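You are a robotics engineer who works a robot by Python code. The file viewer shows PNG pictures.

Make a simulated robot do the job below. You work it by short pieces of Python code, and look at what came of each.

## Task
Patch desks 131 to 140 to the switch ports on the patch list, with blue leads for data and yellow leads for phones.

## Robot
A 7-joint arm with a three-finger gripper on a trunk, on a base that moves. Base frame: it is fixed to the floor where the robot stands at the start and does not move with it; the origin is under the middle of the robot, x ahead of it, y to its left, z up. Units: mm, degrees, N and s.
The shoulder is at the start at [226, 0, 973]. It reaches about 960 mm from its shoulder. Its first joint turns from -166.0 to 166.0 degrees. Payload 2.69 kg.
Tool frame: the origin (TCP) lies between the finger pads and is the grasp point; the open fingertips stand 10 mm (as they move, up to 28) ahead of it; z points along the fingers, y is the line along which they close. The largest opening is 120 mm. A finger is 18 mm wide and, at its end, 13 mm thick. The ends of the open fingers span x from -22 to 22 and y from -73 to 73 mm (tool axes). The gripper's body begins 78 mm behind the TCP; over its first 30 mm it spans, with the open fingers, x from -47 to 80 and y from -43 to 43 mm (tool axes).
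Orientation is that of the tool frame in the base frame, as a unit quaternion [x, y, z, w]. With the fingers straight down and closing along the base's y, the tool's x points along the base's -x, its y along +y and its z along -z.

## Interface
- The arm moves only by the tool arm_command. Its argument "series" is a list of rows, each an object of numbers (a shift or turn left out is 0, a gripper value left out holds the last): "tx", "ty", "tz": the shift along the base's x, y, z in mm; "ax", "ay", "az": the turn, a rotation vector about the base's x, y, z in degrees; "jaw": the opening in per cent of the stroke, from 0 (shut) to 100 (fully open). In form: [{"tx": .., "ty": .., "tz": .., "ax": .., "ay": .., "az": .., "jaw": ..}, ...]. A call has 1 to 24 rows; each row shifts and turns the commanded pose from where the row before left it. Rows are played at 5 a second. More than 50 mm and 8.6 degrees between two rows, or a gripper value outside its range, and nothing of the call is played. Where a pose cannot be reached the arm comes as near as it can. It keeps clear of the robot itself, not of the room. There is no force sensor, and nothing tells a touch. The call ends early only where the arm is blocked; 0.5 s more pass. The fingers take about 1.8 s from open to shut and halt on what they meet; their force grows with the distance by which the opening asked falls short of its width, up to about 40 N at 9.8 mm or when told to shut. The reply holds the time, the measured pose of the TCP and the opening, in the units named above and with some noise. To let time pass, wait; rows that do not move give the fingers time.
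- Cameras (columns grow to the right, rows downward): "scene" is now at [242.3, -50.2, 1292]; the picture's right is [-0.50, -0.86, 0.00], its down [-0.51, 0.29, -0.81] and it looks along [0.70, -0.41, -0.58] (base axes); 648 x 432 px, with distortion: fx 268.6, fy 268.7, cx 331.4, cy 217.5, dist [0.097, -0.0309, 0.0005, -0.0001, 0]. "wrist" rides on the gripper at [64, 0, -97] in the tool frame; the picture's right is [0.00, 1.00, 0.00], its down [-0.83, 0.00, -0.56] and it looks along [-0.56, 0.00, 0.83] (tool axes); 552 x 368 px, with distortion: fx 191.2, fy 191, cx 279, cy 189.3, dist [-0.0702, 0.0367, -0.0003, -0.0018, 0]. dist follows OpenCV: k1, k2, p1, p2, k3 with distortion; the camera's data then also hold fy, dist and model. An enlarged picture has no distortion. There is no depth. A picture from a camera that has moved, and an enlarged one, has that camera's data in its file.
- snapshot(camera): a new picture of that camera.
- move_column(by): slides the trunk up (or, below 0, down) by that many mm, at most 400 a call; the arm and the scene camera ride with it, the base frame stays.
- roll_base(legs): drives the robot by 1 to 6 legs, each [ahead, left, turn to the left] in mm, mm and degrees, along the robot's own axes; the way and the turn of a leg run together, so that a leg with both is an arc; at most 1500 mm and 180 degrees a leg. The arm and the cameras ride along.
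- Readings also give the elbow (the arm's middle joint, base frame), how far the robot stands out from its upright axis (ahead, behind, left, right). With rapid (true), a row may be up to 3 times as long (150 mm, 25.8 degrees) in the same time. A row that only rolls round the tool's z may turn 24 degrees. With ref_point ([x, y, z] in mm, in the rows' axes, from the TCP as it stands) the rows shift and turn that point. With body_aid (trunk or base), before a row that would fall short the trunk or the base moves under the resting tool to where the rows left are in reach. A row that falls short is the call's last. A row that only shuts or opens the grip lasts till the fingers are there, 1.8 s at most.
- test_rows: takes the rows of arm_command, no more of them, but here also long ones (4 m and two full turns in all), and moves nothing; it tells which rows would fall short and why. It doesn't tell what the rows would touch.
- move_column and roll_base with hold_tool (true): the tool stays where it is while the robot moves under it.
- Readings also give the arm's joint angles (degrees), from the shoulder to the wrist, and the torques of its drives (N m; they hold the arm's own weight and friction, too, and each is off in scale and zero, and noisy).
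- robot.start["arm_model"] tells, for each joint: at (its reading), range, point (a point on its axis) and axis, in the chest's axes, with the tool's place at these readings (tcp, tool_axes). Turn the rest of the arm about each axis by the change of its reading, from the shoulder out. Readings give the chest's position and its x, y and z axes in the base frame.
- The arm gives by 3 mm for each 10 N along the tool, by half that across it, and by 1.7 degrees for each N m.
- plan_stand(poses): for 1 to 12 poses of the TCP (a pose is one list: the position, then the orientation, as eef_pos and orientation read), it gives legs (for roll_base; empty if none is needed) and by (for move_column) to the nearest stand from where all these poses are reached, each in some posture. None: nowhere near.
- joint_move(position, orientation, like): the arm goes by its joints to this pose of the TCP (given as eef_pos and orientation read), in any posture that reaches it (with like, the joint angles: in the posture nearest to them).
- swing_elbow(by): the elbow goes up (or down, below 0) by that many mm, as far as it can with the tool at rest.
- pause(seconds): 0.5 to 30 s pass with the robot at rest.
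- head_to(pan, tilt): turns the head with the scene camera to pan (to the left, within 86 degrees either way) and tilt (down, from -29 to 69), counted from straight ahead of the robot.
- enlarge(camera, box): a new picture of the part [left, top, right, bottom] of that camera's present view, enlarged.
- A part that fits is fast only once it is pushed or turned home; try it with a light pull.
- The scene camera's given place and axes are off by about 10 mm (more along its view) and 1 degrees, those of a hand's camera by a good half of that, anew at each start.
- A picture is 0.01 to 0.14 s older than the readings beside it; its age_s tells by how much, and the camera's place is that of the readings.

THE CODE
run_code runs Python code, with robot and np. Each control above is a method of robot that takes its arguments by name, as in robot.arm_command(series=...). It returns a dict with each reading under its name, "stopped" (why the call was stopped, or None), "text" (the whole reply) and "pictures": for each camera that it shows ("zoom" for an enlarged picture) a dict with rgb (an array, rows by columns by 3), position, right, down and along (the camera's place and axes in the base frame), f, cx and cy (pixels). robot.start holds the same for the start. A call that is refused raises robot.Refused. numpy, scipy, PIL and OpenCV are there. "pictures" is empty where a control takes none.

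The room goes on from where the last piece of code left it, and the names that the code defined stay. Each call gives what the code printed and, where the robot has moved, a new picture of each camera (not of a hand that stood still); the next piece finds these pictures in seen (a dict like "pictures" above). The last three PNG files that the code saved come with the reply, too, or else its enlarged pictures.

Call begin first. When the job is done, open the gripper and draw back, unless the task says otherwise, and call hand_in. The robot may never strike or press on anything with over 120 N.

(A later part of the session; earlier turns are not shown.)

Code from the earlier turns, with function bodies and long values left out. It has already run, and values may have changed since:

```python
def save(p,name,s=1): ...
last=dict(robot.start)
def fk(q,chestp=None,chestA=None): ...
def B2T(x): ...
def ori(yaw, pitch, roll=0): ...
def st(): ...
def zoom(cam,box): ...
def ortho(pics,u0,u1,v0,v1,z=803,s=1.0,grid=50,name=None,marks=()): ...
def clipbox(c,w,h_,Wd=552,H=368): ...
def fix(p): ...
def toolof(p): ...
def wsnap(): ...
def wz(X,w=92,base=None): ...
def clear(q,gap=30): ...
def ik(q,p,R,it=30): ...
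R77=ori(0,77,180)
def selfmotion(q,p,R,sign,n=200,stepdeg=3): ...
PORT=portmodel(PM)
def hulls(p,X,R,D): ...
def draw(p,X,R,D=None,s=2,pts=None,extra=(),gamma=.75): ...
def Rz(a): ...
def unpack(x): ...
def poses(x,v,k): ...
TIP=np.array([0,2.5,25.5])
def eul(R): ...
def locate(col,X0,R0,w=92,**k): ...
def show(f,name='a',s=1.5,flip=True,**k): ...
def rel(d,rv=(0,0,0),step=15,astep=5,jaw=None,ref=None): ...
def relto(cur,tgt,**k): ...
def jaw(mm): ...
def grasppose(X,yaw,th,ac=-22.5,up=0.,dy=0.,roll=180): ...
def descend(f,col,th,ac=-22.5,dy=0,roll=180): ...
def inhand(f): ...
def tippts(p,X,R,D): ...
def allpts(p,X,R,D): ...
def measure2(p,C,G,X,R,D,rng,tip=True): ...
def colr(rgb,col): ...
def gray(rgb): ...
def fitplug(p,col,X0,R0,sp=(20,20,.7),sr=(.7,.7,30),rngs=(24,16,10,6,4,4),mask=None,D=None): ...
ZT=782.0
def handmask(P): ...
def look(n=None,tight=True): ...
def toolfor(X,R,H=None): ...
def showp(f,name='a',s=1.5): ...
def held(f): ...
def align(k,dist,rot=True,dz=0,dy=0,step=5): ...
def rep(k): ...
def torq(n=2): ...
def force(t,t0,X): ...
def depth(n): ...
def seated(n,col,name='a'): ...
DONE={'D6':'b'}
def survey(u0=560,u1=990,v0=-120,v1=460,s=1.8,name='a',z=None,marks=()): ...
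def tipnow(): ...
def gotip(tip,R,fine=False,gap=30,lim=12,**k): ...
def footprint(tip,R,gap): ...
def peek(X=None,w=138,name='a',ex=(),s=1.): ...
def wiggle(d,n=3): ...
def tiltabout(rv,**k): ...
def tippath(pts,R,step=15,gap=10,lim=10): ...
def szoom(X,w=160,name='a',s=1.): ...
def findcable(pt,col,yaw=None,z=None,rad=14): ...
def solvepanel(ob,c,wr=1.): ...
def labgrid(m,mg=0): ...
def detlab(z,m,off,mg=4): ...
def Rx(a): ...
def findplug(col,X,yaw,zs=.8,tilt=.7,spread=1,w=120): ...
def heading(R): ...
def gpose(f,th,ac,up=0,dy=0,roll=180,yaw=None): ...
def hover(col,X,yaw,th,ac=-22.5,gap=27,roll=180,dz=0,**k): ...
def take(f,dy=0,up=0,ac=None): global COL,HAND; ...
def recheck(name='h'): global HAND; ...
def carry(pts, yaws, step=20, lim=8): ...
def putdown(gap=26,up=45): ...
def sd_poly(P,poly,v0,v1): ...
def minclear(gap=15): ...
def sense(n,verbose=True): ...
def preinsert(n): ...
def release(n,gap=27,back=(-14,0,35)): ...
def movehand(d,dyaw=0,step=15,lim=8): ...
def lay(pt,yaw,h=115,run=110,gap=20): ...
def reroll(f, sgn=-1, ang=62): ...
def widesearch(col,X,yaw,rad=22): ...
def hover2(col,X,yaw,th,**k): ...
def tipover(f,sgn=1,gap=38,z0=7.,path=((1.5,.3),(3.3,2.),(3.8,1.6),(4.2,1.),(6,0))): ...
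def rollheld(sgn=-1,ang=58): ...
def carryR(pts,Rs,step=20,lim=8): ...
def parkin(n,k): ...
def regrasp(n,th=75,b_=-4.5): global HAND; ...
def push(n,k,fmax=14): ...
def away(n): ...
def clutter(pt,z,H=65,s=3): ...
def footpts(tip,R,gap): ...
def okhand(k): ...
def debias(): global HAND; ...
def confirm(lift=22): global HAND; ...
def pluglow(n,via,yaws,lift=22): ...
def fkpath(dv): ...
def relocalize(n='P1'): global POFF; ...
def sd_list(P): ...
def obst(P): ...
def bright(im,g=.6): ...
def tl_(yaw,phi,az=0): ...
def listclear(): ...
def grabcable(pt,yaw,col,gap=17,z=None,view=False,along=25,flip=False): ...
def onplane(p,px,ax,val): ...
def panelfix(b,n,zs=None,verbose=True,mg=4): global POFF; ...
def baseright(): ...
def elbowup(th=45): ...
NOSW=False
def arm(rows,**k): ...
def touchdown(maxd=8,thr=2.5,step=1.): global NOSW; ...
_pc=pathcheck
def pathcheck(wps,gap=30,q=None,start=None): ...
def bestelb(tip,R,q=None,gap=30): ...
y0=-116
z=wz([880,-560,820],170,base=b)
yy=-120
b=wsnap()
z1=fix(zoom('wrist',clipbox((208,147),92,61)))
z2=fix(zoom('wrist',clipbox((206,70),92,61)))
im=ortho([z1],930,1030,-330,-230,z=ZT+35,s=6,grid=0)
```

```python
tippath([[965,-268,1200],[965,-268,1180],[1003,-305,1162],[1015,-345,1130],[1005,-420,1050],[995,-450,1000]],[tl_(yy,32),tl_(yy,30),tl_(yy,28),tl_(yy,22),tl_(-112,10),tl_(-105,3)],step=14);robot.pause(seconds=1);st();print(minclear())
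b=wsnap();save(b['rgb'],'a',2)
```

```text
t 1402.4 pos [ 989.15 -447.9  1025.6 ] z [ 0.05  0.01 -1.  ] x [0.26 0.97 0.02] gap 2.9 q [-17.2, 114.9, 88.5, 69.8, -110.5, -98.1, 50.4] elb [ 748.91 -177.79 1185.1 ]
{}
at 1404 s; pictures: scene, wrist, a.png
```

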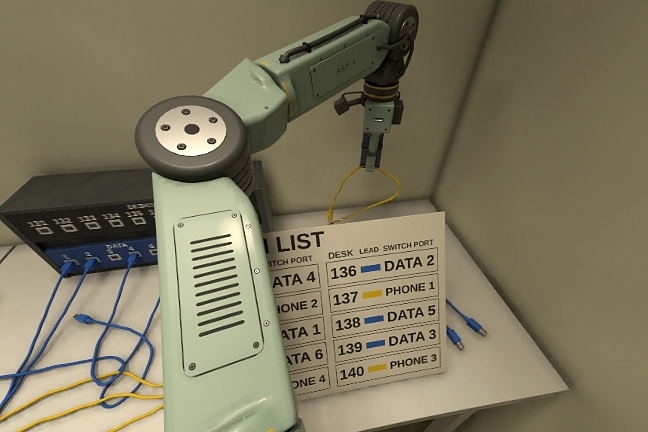

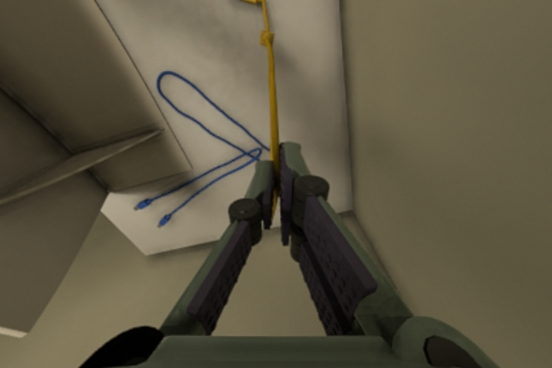

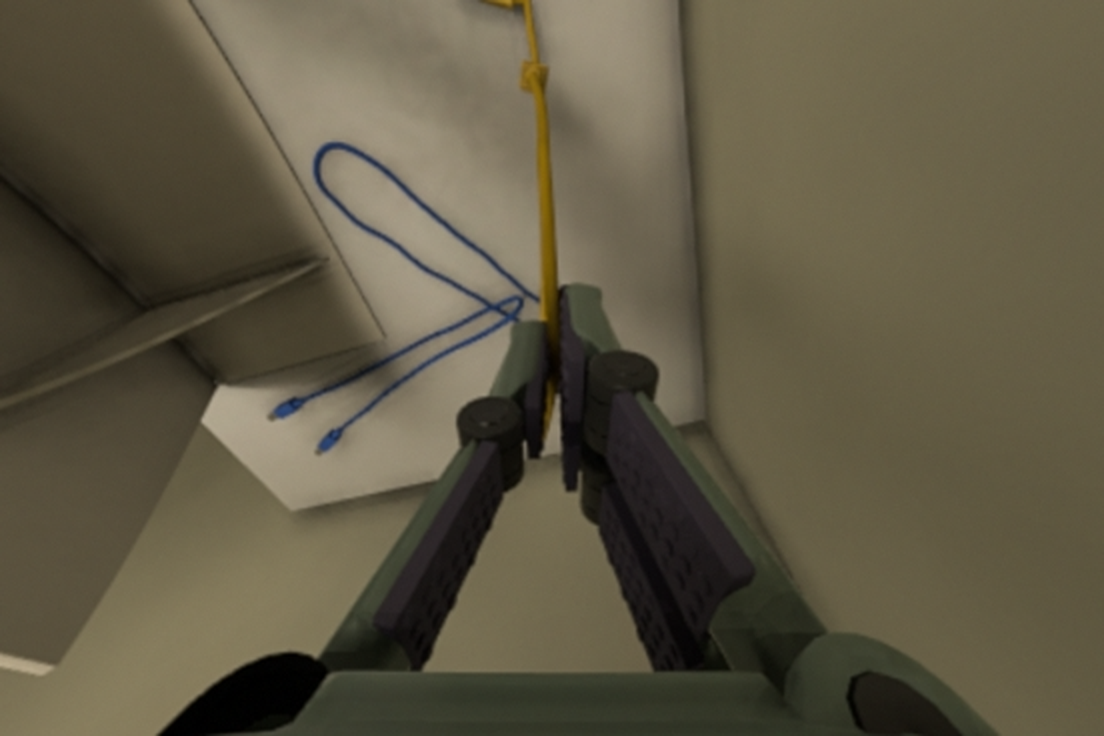

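```python
R=ori(-110,90,180)
tippath([[1035,-425,965],[1035,-425,945],[1020,-475,895],[1003,-525,820],[1000,-532,ZT+22]],R,step=12);robot.pause(seconds=.5);jaw(20);robot.pause(seconds=.5);rel([0,0,70])
tippath([[960,-400,970]],ori(-100,90,180),step=30,gap=60);jaw(120);p=survey(740,1110,-702,-200,s=2.1)
```

```text
at 1428 s; pictures: scene, wrist, a.png
```

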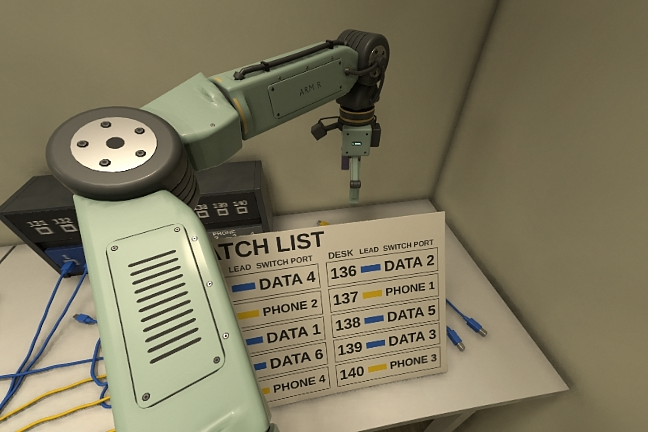

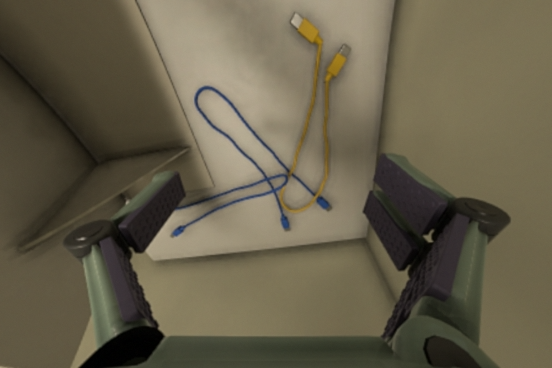

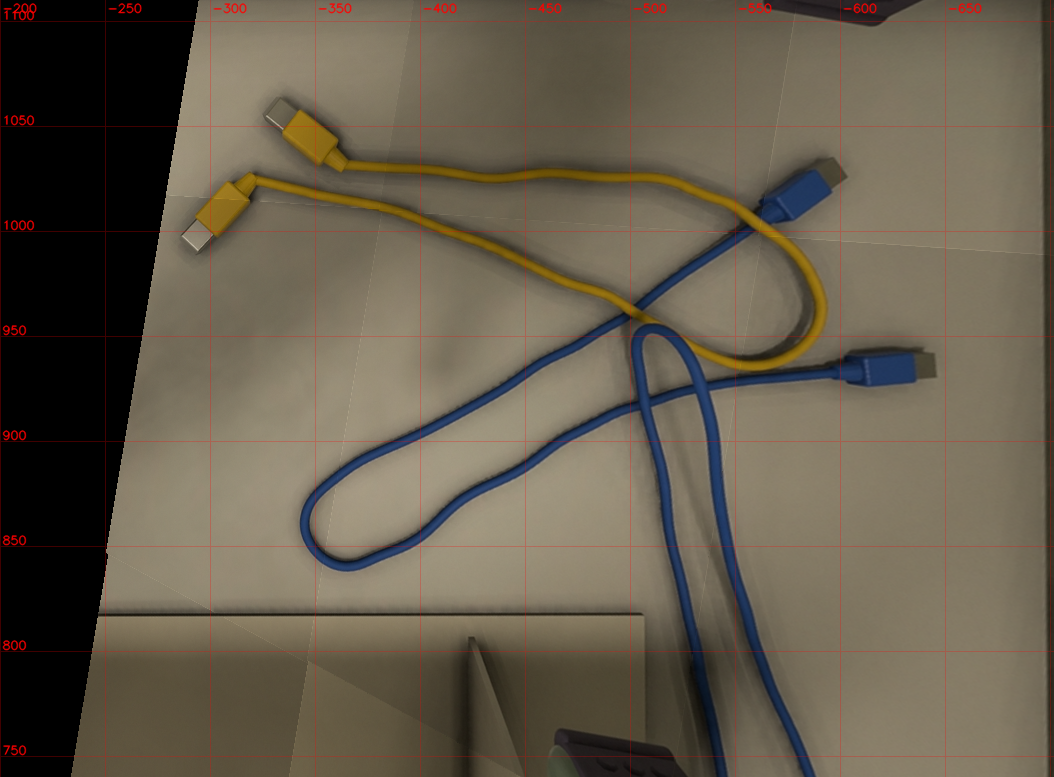

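```python
def reach(X,yaws,th=77,ac=-22.5,gap=27):
    wp=[grasppose(np.array([X[0],X[1],ZT+6]),y,th,ac,up=120,roll=180) for y in yaws]+[grasppose(np.array([X[0],X[1],ZT+6]),yaws[-1],th,ac,up=0,roll=180)]
    w,q,e=_pc(wp,gap);p,R=wp[-1]
    return e,q,bestelb(p+R@TIP,R,gap=gap,q=q) if 0 else bestelb2(p,R,q,gap)
def bestelb2(p,R,q0,gap):
    q0,e=ik(q0,p,R);Q=np.vstack([selfmotion(q0,p,R,1,40),selfmotion(q0,p,R,-1,40)]);C=[clear(x,gap) for x in Q];s=[min(c['upper-list'],c['fore-list']) for c in C];i=int(np.argmax(s))
    return round(s[i]),Q[i].round(),{a:round(b) for a,b in C[i].items() if b<40},round(e,3)
print(reach([1002,-298],[-160,-225]));print(reach([1002,-298],[0,70,135]));print(reach([1052,-338],[-30,50]))
for n_ in['P1','D5','D3']:
    X=PORT[n_];p,R=grasppose(X,0,77,-22.5,up=0,roll=180);w,q,e=_pc([(p+[-60,0,150],R),(p,R)],27);print(n_,w,q,e,bestelb2(p,R,q,27))
```

```text
(0.127, array([ -22.,   94.,   90.,   72.,  -92., -110.,  169.]), (28, array([ -24.,  110.,  116.,   80., -112.,  -79.,  172.]), {'upper-list': 35, 'fore-list': 28, 'hand-wall': 22, 'fing-table': -11}, np.float64(0.127)))
(0.0, array([ -16.,  110.,  124.,   65., -123.,  -84., -172.]), (60, array([  -8.,  118.,  145.,   65., -142.,  -75., -164.]), {'fore-wall': -4, 'wrist-wall': 3, 'hand-wall': -12, 'fing-table': -1}, np.float64(0.0)))
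(0.0, array([ -19.,  113.,  118.,   80., -106.,  -71., -104.]), (64, array([  -9.,  123.,  140.,   80., -126.,  -59.,  -97.]), {'hand-wall': 35, 'fing-table': -1}, np.float64(0.0)))
P1 {'wrist-panel': 15, 'hand-list': 31, 'hand-panel': 1, 'fing-panel': -1} [ -74.  110.  100.  100. -103.  -65.  -24.] 0.0 (51, array([ -69.,  124.,  115.,  100., -119.,  -52.,  -18.]), {'wrist-panel': 15, 'hand-panel': 1, 'fing-panel': -1}, np.float64(0.0))
D5 {'wrist-panel': 15, 'hand-panel': 1, 'fing-panel': -1} [ -77.  106.   99.   88. -104.  -69.   -9.] 0.0 (112, array([ -77.,  108.,  102.,   88., -107.,  -66.,   -8.]), {'wrist-panel': 15, 'hand-panel': 1, 'fing-panel': -1}, np.float64(0.0))
D3 {'wrist-panel': 15, 'hand-panel': 1, 'fing-panel': 0} [ -77.  102.   98.   74. -105.  -72.    5.] 0.0 (162, array([ -77.,   99.,   95.,   74., -101.,  -75.,    4.]), {'wrist-panel': 15, 'hand-panel': 1, 'fing-panel': 0}, np.float64(0.0))
at 1428 s; pictures: none, as the robot has not moved
```

```python
p,R=grasppose(PORT['P1'],0,77,-22.5,up=0,roll=180);q0,_=ik([-74,110,100,100,-103,-65,-24],p,R)
for x in selfmotion(q0,p,R,-1,16)[::3]:
    c=clear(x,15);print(x.round(),B2T(fk(x)[2])[3].round(),round(c['upper-list']),round(c['fore-list']))
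jaw(40);tippath([[1000,-370,940],[1020,-365,900]],[ori(-30,85,180),ori(50,77,180)],step=30,gap=40)
f=hover2('y',[1052,-338],50,77);print(minclear())
```

```text
[ -74.  110.  100.  100. -103.  -65.  -24.] [ 555.   74. 1152.] 196 47
[-74. 105.  96. 100. -99. -70. -25.] [ 554.   83. 1126.] 189 46
[-75. 101.  92. 100. -94. -75. -26.] [ 554.   90. 1099.] 182 43
[-75.  96.  88. 100. -90. -80. -26.] [ 555.   93. 1071.] 173 41
[-74.  91.  84. 100. -86. -84. -26.] [ 557.   94. 1043.] 162 39
[-74.  86.  80. 100. -82. -89. -25.] [ 561.   92. 1016.] 150 36
found [1048.13 -339.19  787.13] ypr [51.14 -0.07 -0.13] good flat 0.83 side 0.38
{'upper-list': 30, 'fore-list': 32, 'hand-wall': 35, 'fing-table': 32}
at 1446 s; pictures: scene, wrist, h.png
```

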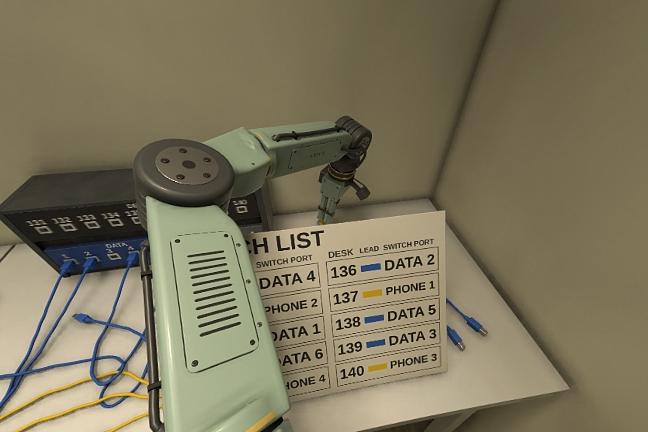

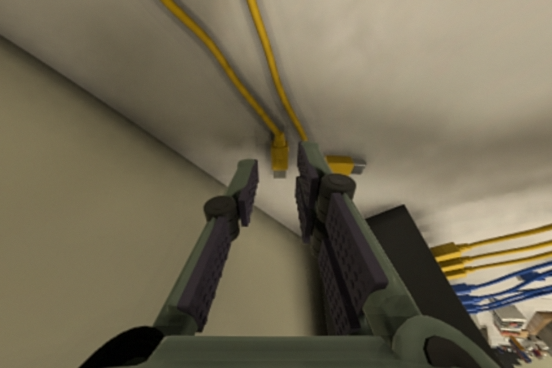

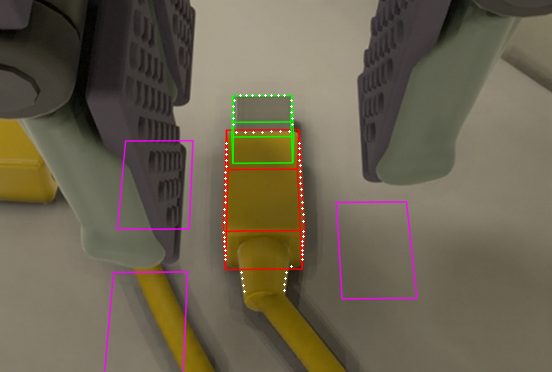

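```python
g0=gpose(f,77,3,20);g1=gpose(f,77,3,1.5);g2=gpose(f,77,-27,1.5);g3=gpose(f,77,-24,28)
print(_pc([g0,g1,g2],gap=36))
relto(f['tool'],g0,jaw=21/1.2);jaw(21);relto(g0,g1,step=5);print(minclear());jaw(32);relto(g1,g2,step=6);jaw(25);relto(g2,g3)
f=hover2('y',f['X'][:2],51,77,gap=25);print(minclear())
```

```text
({'upper-list': 11, 'fore-list': 14, 'wrist-wall': 37, 'hand-wall': 22, 'fing-wall': 31, 'fing-table': -1}, array([ -22.,  107.,  109.,   81.,  -97.,  -78., -108.]), 0.0)
{'fore-wall': 41, 'wrist-wall': 35, 'hand-wall': 21, 'fing-wall': 37, 'fing-table': 3}
found [1047.42 -337.63  787.43] ypr [50.39 -0.02 -0.1 ] good flat 0.86 side 0.38
{'hand-wall': 36, 'fing-table': 30}
at 1457 s; pictures: scene, wrist, h.png
```

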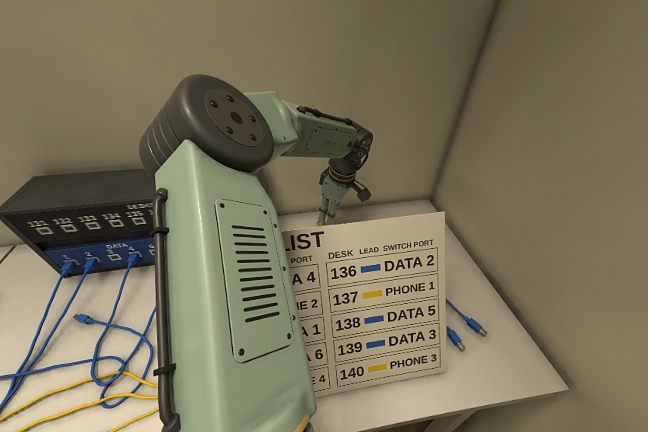

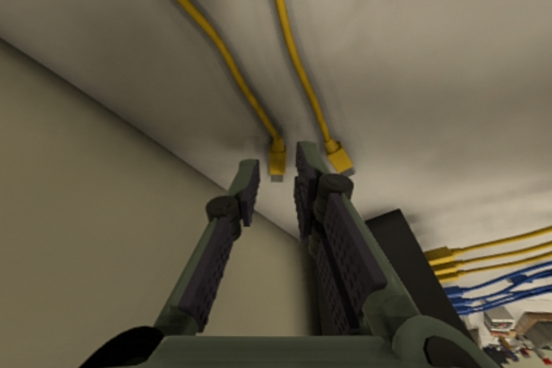

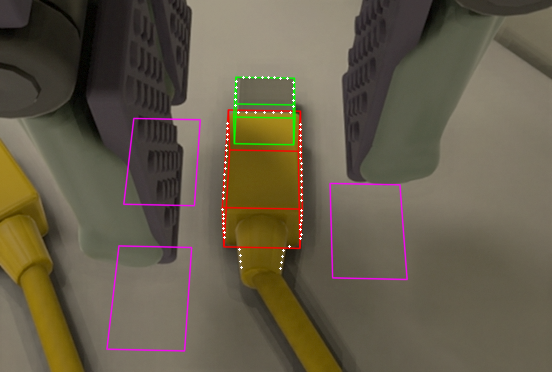

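```python
ok=take(f);print(ok)
if ok and confirm(22):
    carry([[1020,-335,880],[950,-270,910],[942,-150,915],[942,-50,905]],[50,50,30,8],step=18);st();print(minclear())
    b=wsnap();save(b['rgb'],'a',2)
```

```text
took: F [ 0.16  0.26 -0.52] good 0.74 hand [-22.23   2.77  30.39] gap 14.2
True
in hand shift [ 0.18 -0.01  0.09] ypr [49.88 -0.55 -0.35] good 0.31 med 0.26 gap 14.9
rot in hand [-0.36 -0.42 -0.2 ]
t 1479.7 pos [912.57 -58.72 929.5 ] z [ 0.22  0.03 -0.97] x [-0.96 -0.14 -0.23] gap 14.9 q [-78.0, 106.5, 83.5, 107.2, -99.5, -80.8, -39.3] elb [ 532.47   91.73 1139.9 ]
{'hand-list': 11, 'fing-panel': 36}
at 1480 s; pictures: scene, wrist, h.png, a.png
```

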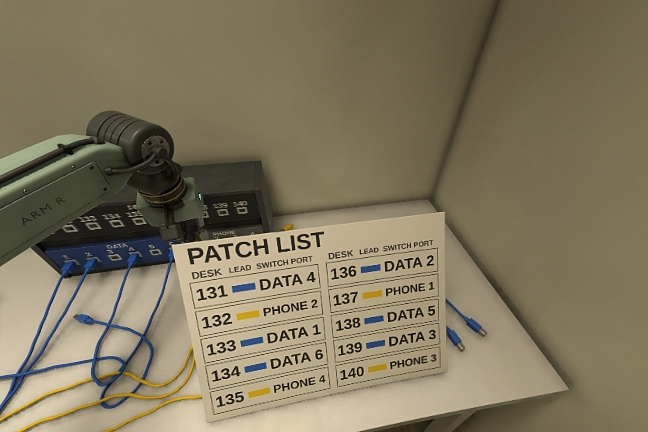

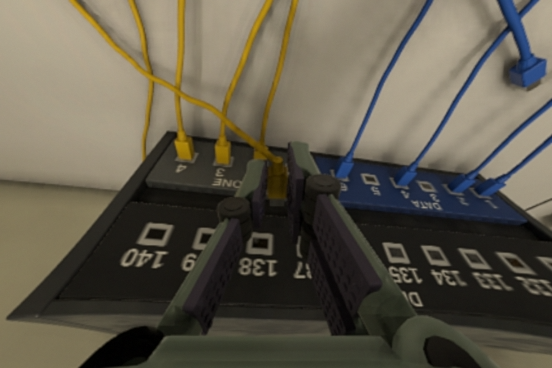

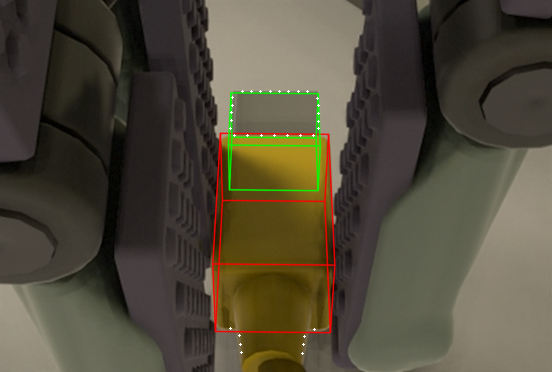

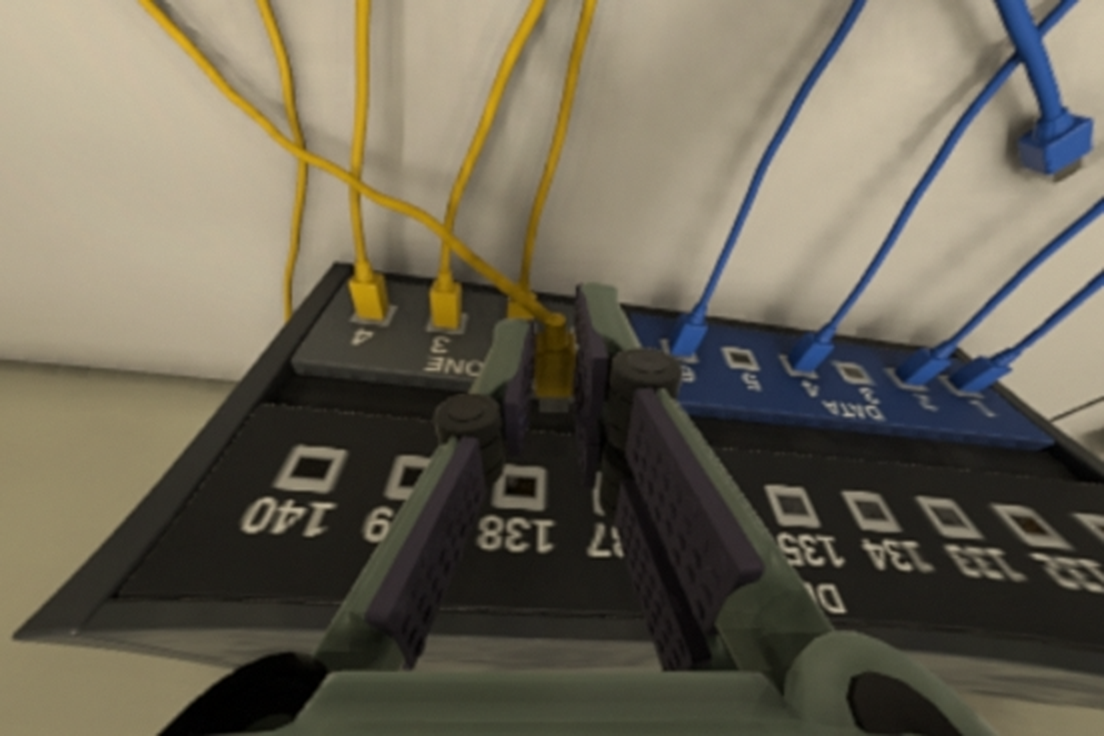

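```python
def seat(n,back=(-10,0,35)):
    global NOSW
    elbowup(60)
    try:
        NOSW=True
        k=preinsert(n);print(minclear())
        if not push(n,k): return False
        release(n,back=back);print(minclear());return True
    finally: NOSW=False
n='P1';carry([PORT[n]+[-27,0,50],PORT[n]+[-27,0,1]],[0,0],lim=3);print(minclear())
k=recheck();print(seat(n),DONE)
```

```text
{'fore-list': 41, 'wrist-panel': 41, 'hand-panel': 27, 'fing-panel': 25, 'fing-table': 42}
in hand shift [ 0.16 -0.14 -0.07] ypr [-0.8  -1.04 -0.44] good 0.31 med 0.41 gap 14.9
rot in hand [-0.44 -0.99 -0.47]
P1 front-port [-26.56  -0.24  -0.25] ypr [-0.42 -0.04  0.  ]
P1 front-port [-17.41   0.76   0.04] ypr [ 0.02 -0.12  0.11]
P1 front-port [-16.61  -0.47   0.06] ypr [ 0.02 -0.17  0.17]
{'fore-list': 43, 'wrist-panel': 32, 'hand-panel': 17, 'fing-panel': 16, 'fing-table': 43}
in [-6.79  0.57 -0.1 ] F [ 2.14 -0.08  0.82]
home [0.25 0.51 0.05] F [15.37  0.17  0.36]
pull [-2.61 -0.26  0.88] [ 0.22  0.45 -0.09]
P1 seated: front-port [0.31 0.19 0.15] good 0.53
{'wrist-panel': 39, 'hand-panel': 16, 'fing-panel': 8}
True {'D6': 'b', 'P4': 'y', 'P3': 'y', 'D2': 'b', 'D1': 'b', 'D4': 'b', 'P2': 'y', 'P1': 'y'}
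at 1518 s; pictures: scene, wrist, h.png, p.png, s.png
```

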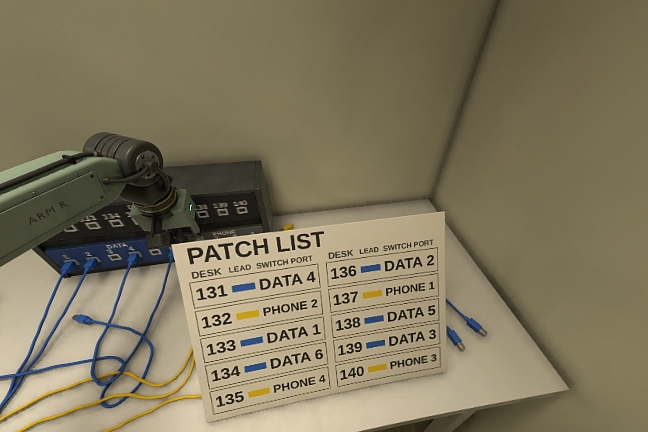

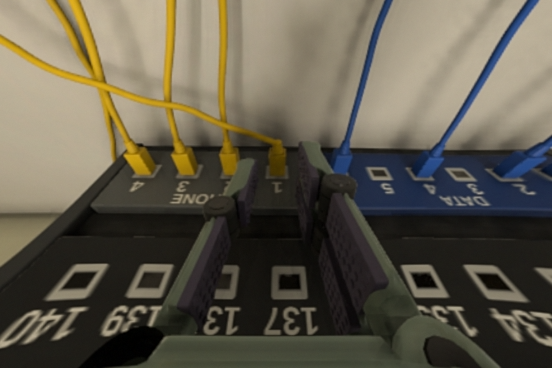

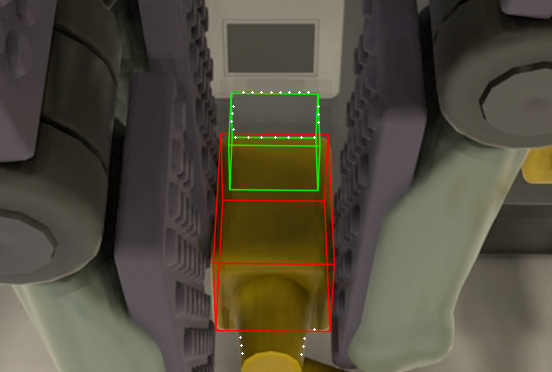

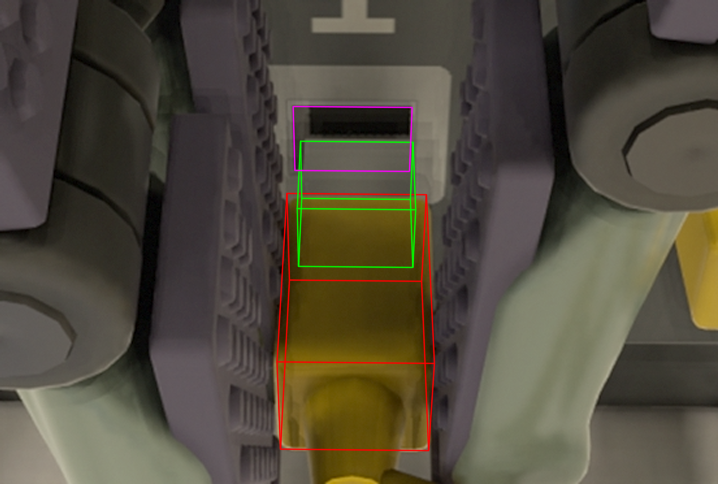

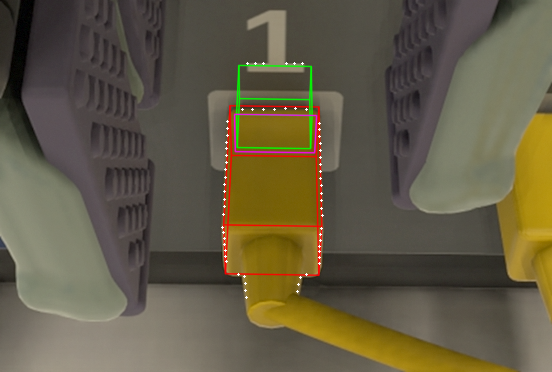

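```python
def toright(v=0):
    tippath([[928,max(v,0),910],[915,max(v,10),1050],[925,-200,1075],[945,-400,975]],[R77,ori(-25,85,180),ori(-70,88,180),ori(-100,90,180)],step=30,gap=30,lim=6);jaw(120)
toright();print(minclear());p=survey(740,1110,-702,-200,s=2.1);z=wsnap()
tippath([[950,-330,975]],ori(-100,105,180),gap=120);b=wsnap();save(b['rgb'],'b',2)
```

```text
{}
at 1532 s; pictures: scene, wrist, a.png, b.png
```

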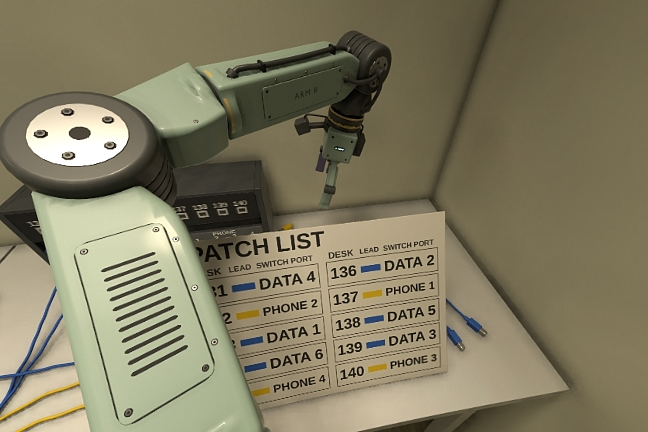

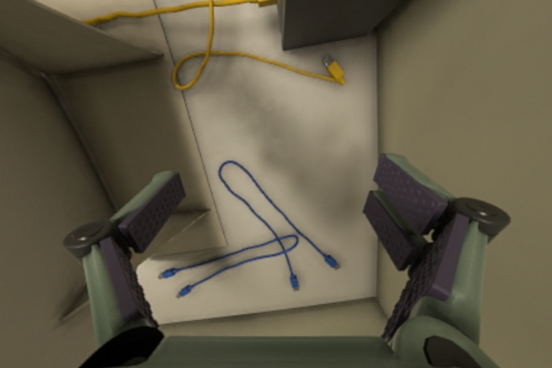

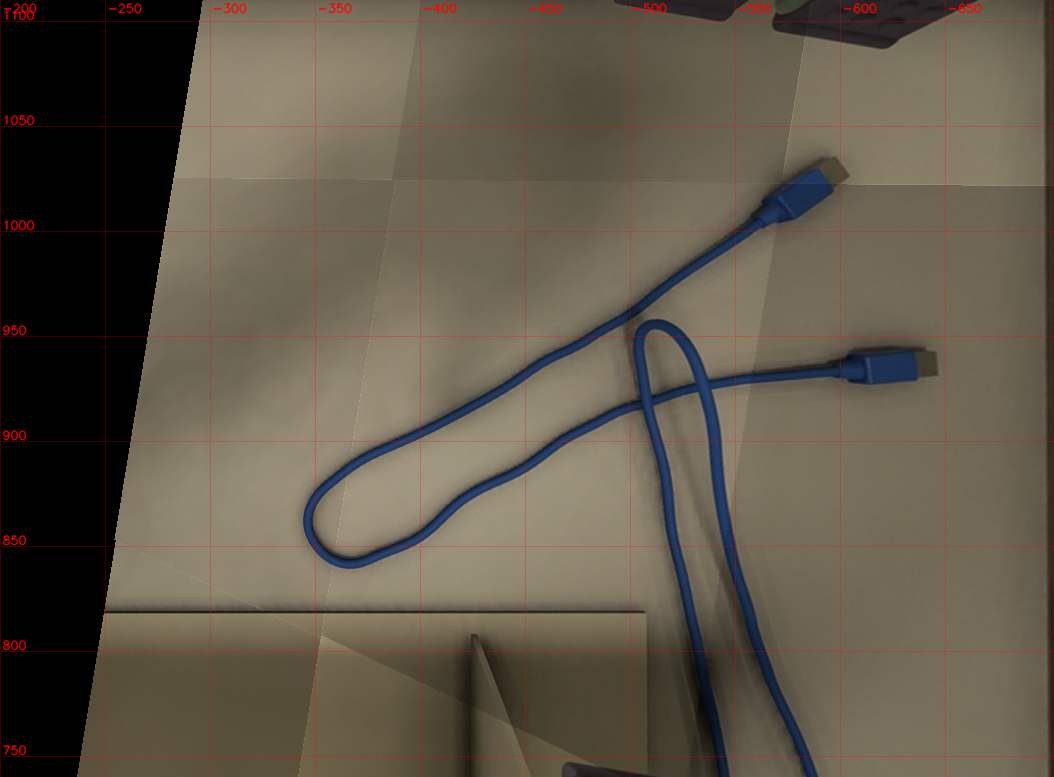

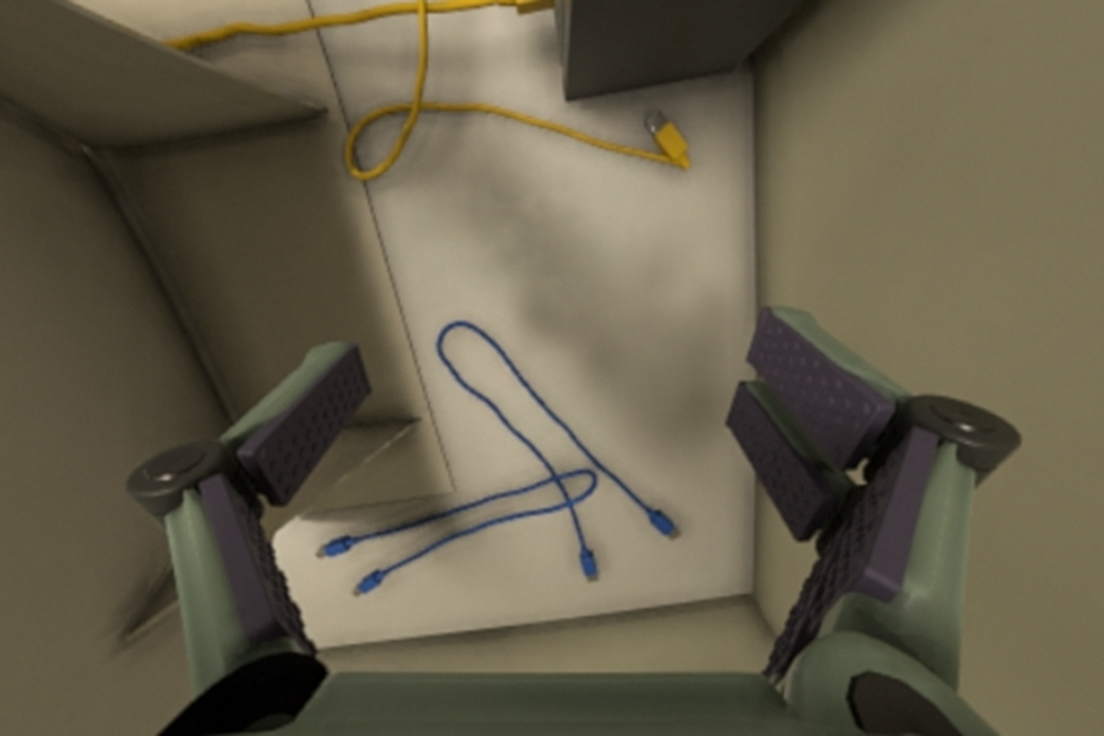

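```python
R0=ori(0,90,180);print(bestelb([945,-512,ZT+12],R0))
jaw(50);tippath([[960,-470,950],[955,-512,ZT+85]],[ori(-40,90,180),R0],step=25,gap=50);robot.pause(seconds=.8)
b1=wsnap();z1=wz([925,-515,800],190,base=b1);im1=ortho([b1,z1],840,1000,-590,-440,z=ZT+3,s=4,name='a');im2=ortho([b1,z1],840,1000,-590,-440,z=ZT+38,s=4,name='b');print(B2T(b1['position']),minclear())
```

```text
(55, array([  -1.,  124.,  134.,   83., -136.,  -60.,  -55.]), {'fing-table': 10}, 0.0)
[ 885.73 -509.8   985.68] {}
at 1544 s; pictures: scene, wrist, a.png, b.png
```

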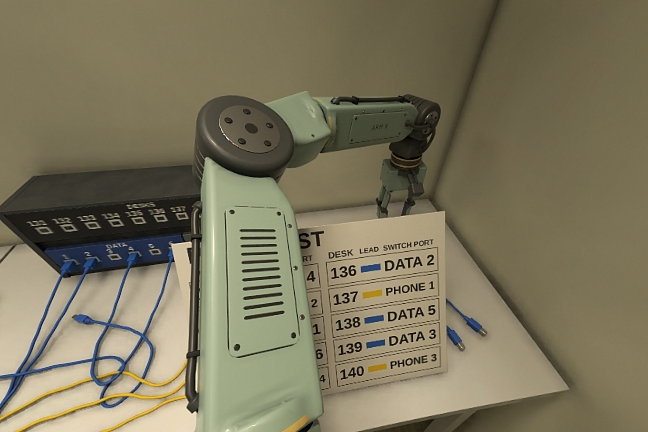

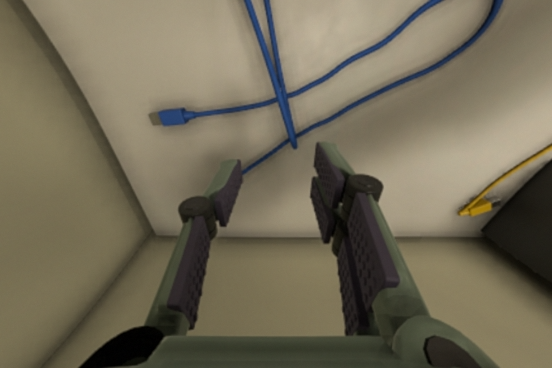

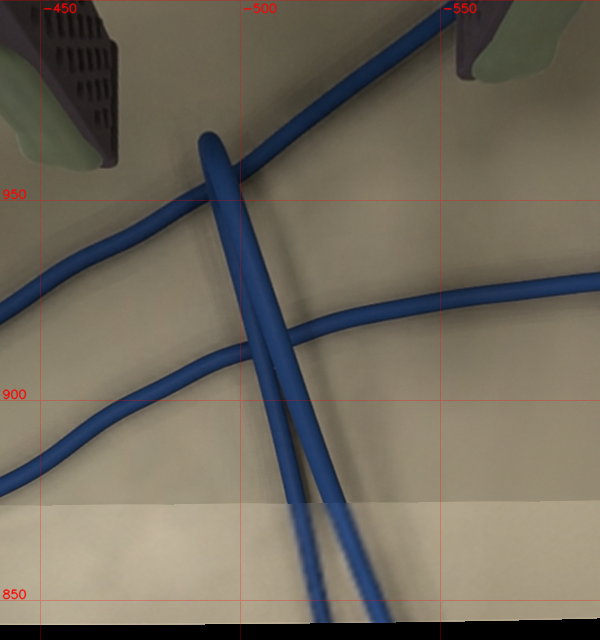

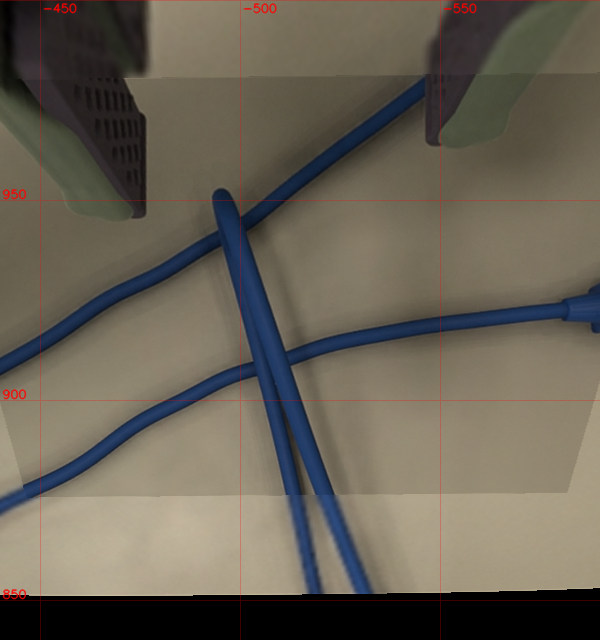

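```python
R=ori(16,90,180);tl=toolof(b1)
relto(tl,(np.array([935,-501,ZT+62])-R@TIP,R),jaw=26/1.2);jaw(26);robot.pause(seconds=.5);b=wsnap();tl=toolof(b)
relto(tl,(np.array([935,-501,ZT+15])-R@TIP,R),step=10);robot.pause(seconds=.5);peek(w=150,name='a');jaw(0);robot.pause(seconds=.5);print(last['finger_gap'],minclear());peek(w=150,name='b')
```

```text
1.9 {'fing-table': 15}
at 1554 s; pictures: scene, wrist, a.png, b.png
```

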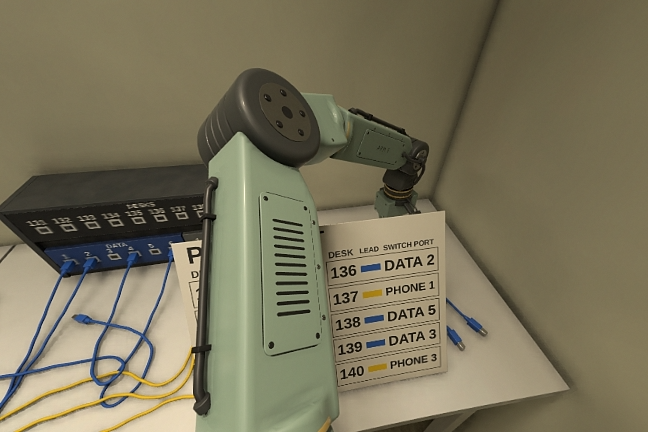

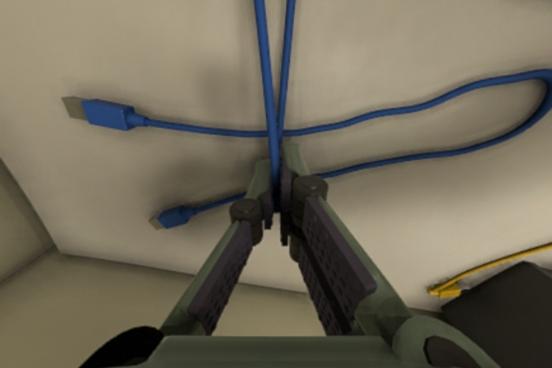

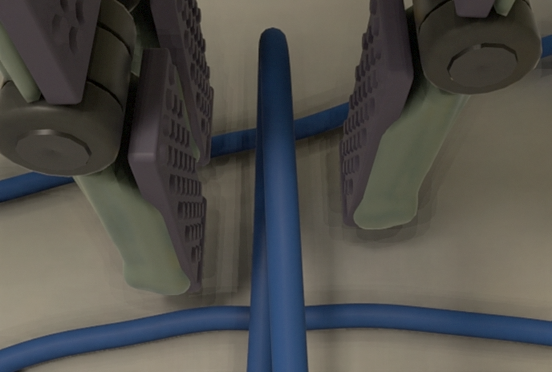

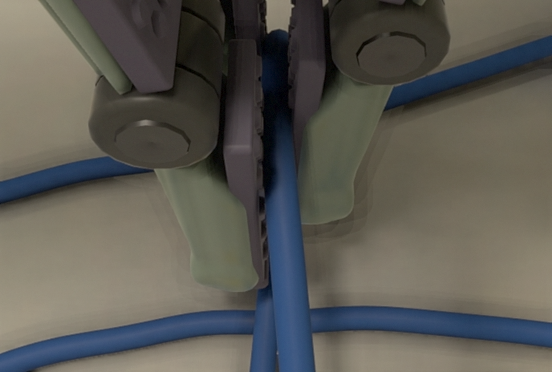

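```python
tippath([[935,-510,850],[930,-570,920],[920,-575,1040],[925,-570,1165]],[ori(16,90,180),ori(0,90,180),tl_(0,15),tl_(0,42)],step=14);robot.pause(seconds=1.5);st();print(minclear())
b=wsnap();save(b['rgb'],'a',2)
```

```text
t 1569.4 pos [ 907.66 -573.4  1184.1 ] z [ 0.67 -0.   -0.74] x [-0.74  0.   -0.67] gap 1.9 q [-6.9, 119.3, 68.6, 88.5, -76.5, -105.8, -78.5] elb [ 737.04 -238.61 1222.8 ]
{}
at 1573 s; pictures: scene, wrist, a.png
```

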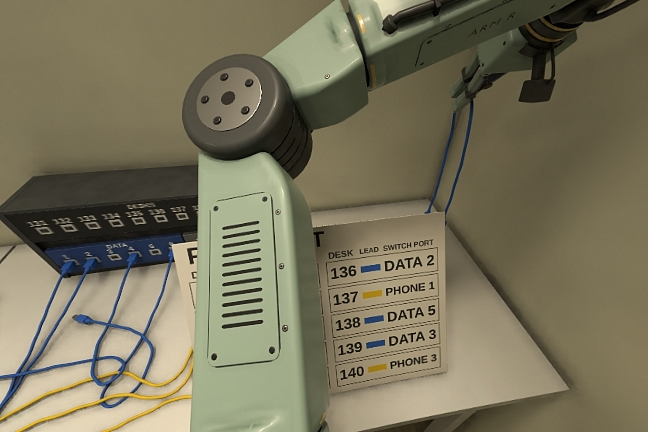

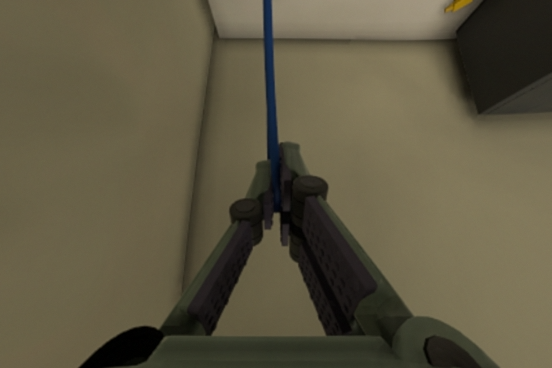

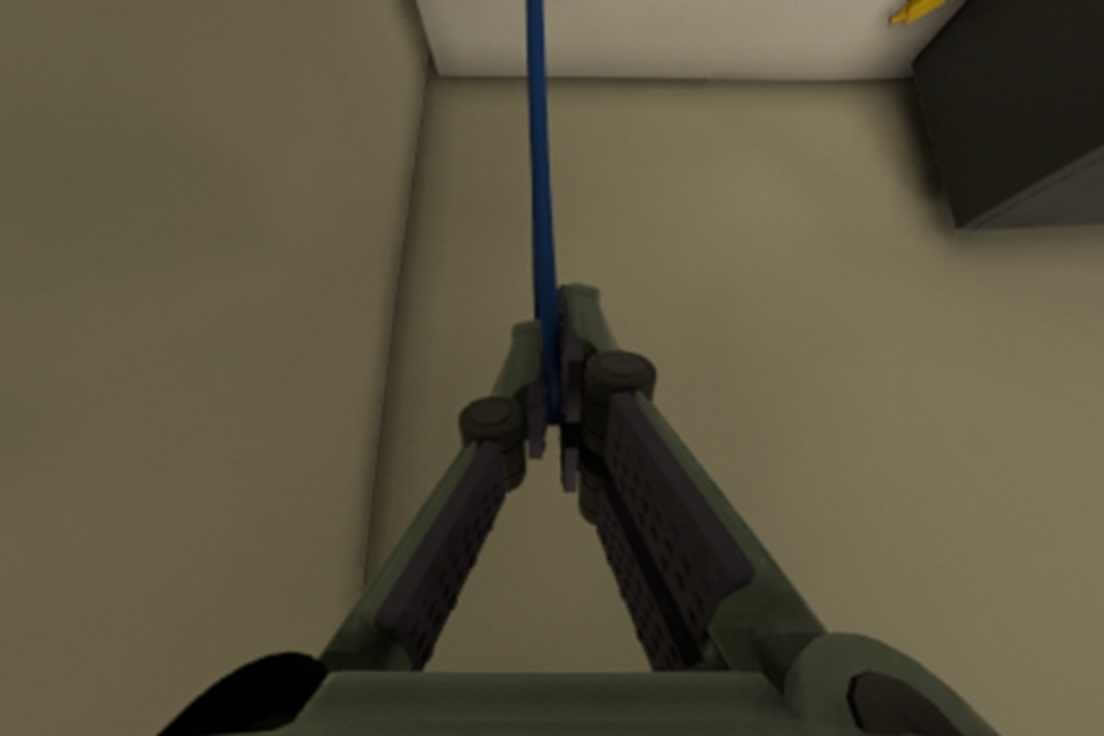

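```python
tippath([[1000,-450,1165],[1068,-335,1120]],[tl_(-10,42,az=-10),tl_(-25,35,az=-25)],step=18);robot.pause(seconds=2);st();print(minclear())
z=szoom([1020,-310,900],w=200,name='a')
```

```text
t 1583.9 pos [1056.31 -329.86 1139.7 ] z [ 0.52 -0.24 -0.82] x [-0.74  0.34 -0.57] gap 1.9 q [-41.4, 112.0, 68.3, 82.2, -96.6, -81.0, -22.7] elb [ 694.79  -47.37 1180.2 ]
{'fing-wall': 15}
at 1586 s; pictures: scene, wrist, a.png
```

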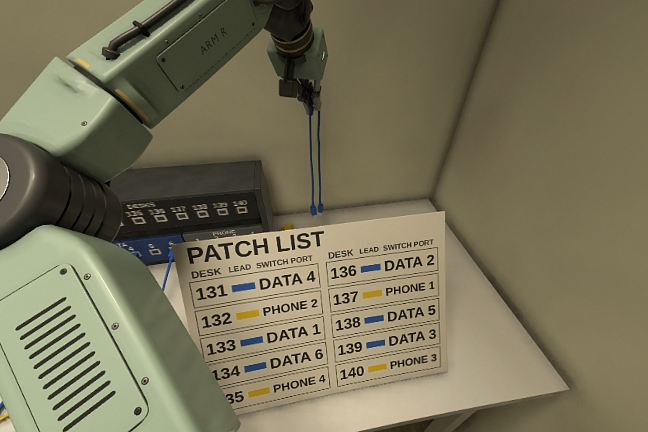

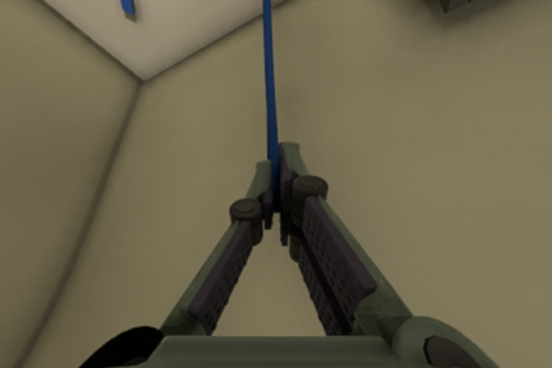

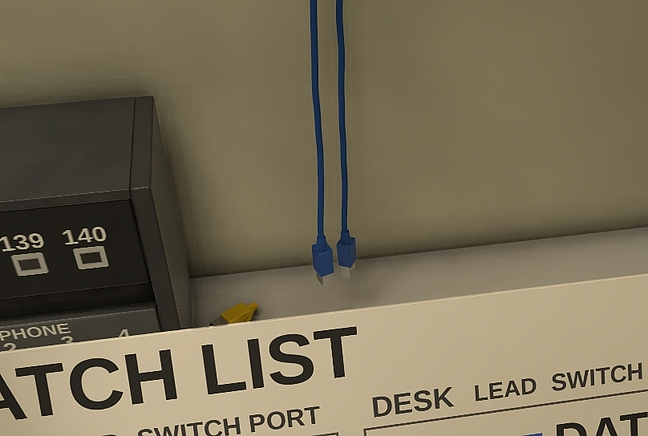

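```python
tippath([[1068,-335,1082],[1058,-362,1066],[1040,-400,1040],[1000,-465,965],[945,-540,880],[900,-595,815]],[tl_(-25,35,az=-25),tl_(-25,33,az=-25),tl_(-35,28,az=-25),tl_(-65,15,az=-45),tl_(-100,5,az=-80),ori(-115,90,180)],step=13);robot.pause(seconds=.5);print(minclear())
jaw(30);robot.pause(seconds=.8);rel([0,0,80])
tippath([[960,-370,975]],ori(-100,98,180),step=30,gap=60);jaw(120);p=survey(740,1110,-702,-200,s=2.1)
```

```text
{'fore-list': 42, 'fing-table': 31}
at 1617 s; pictures: scene, wrist, a.png
```

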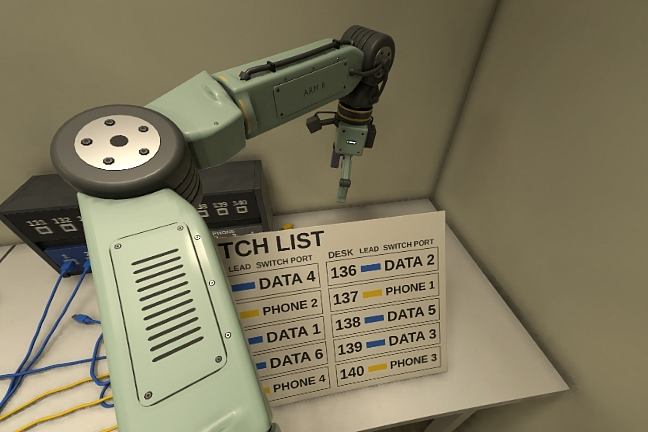

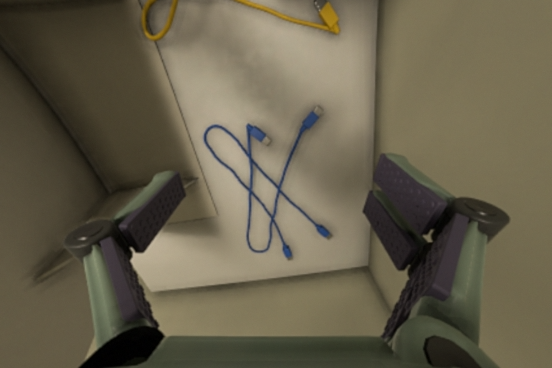

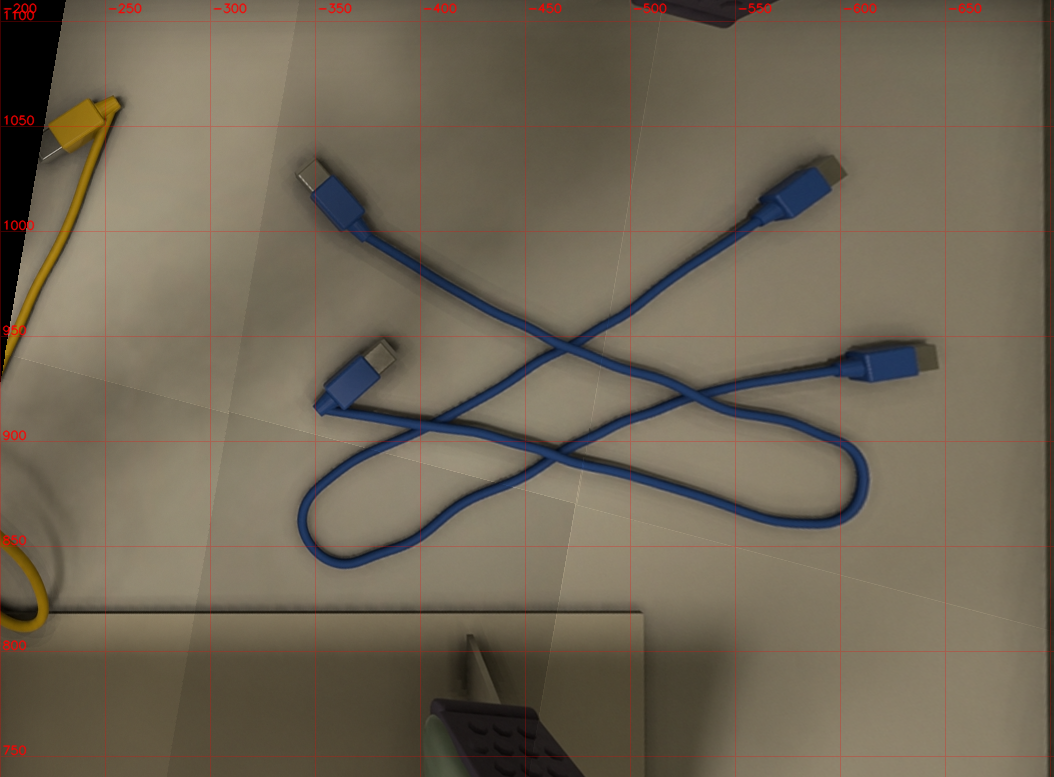

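```python
jaw(40);tippath([[985,-385,940],[1000,-375,900]],[ori(-30,85,180),ori(42,77,180)],step=30,gap=40)
f=hover2('b',[1020,-355],42,77);print(minclear())
```

```text
found [1017.38 -354.19  787.15] ypr [41.44 -0.28 -0.07] good flat 0.86 side 0.28
{'upper-list': 12, 'fore-list': 14, 'fing-table': 28}
at 1634 s; pictures: scene, wrist, h.png
```

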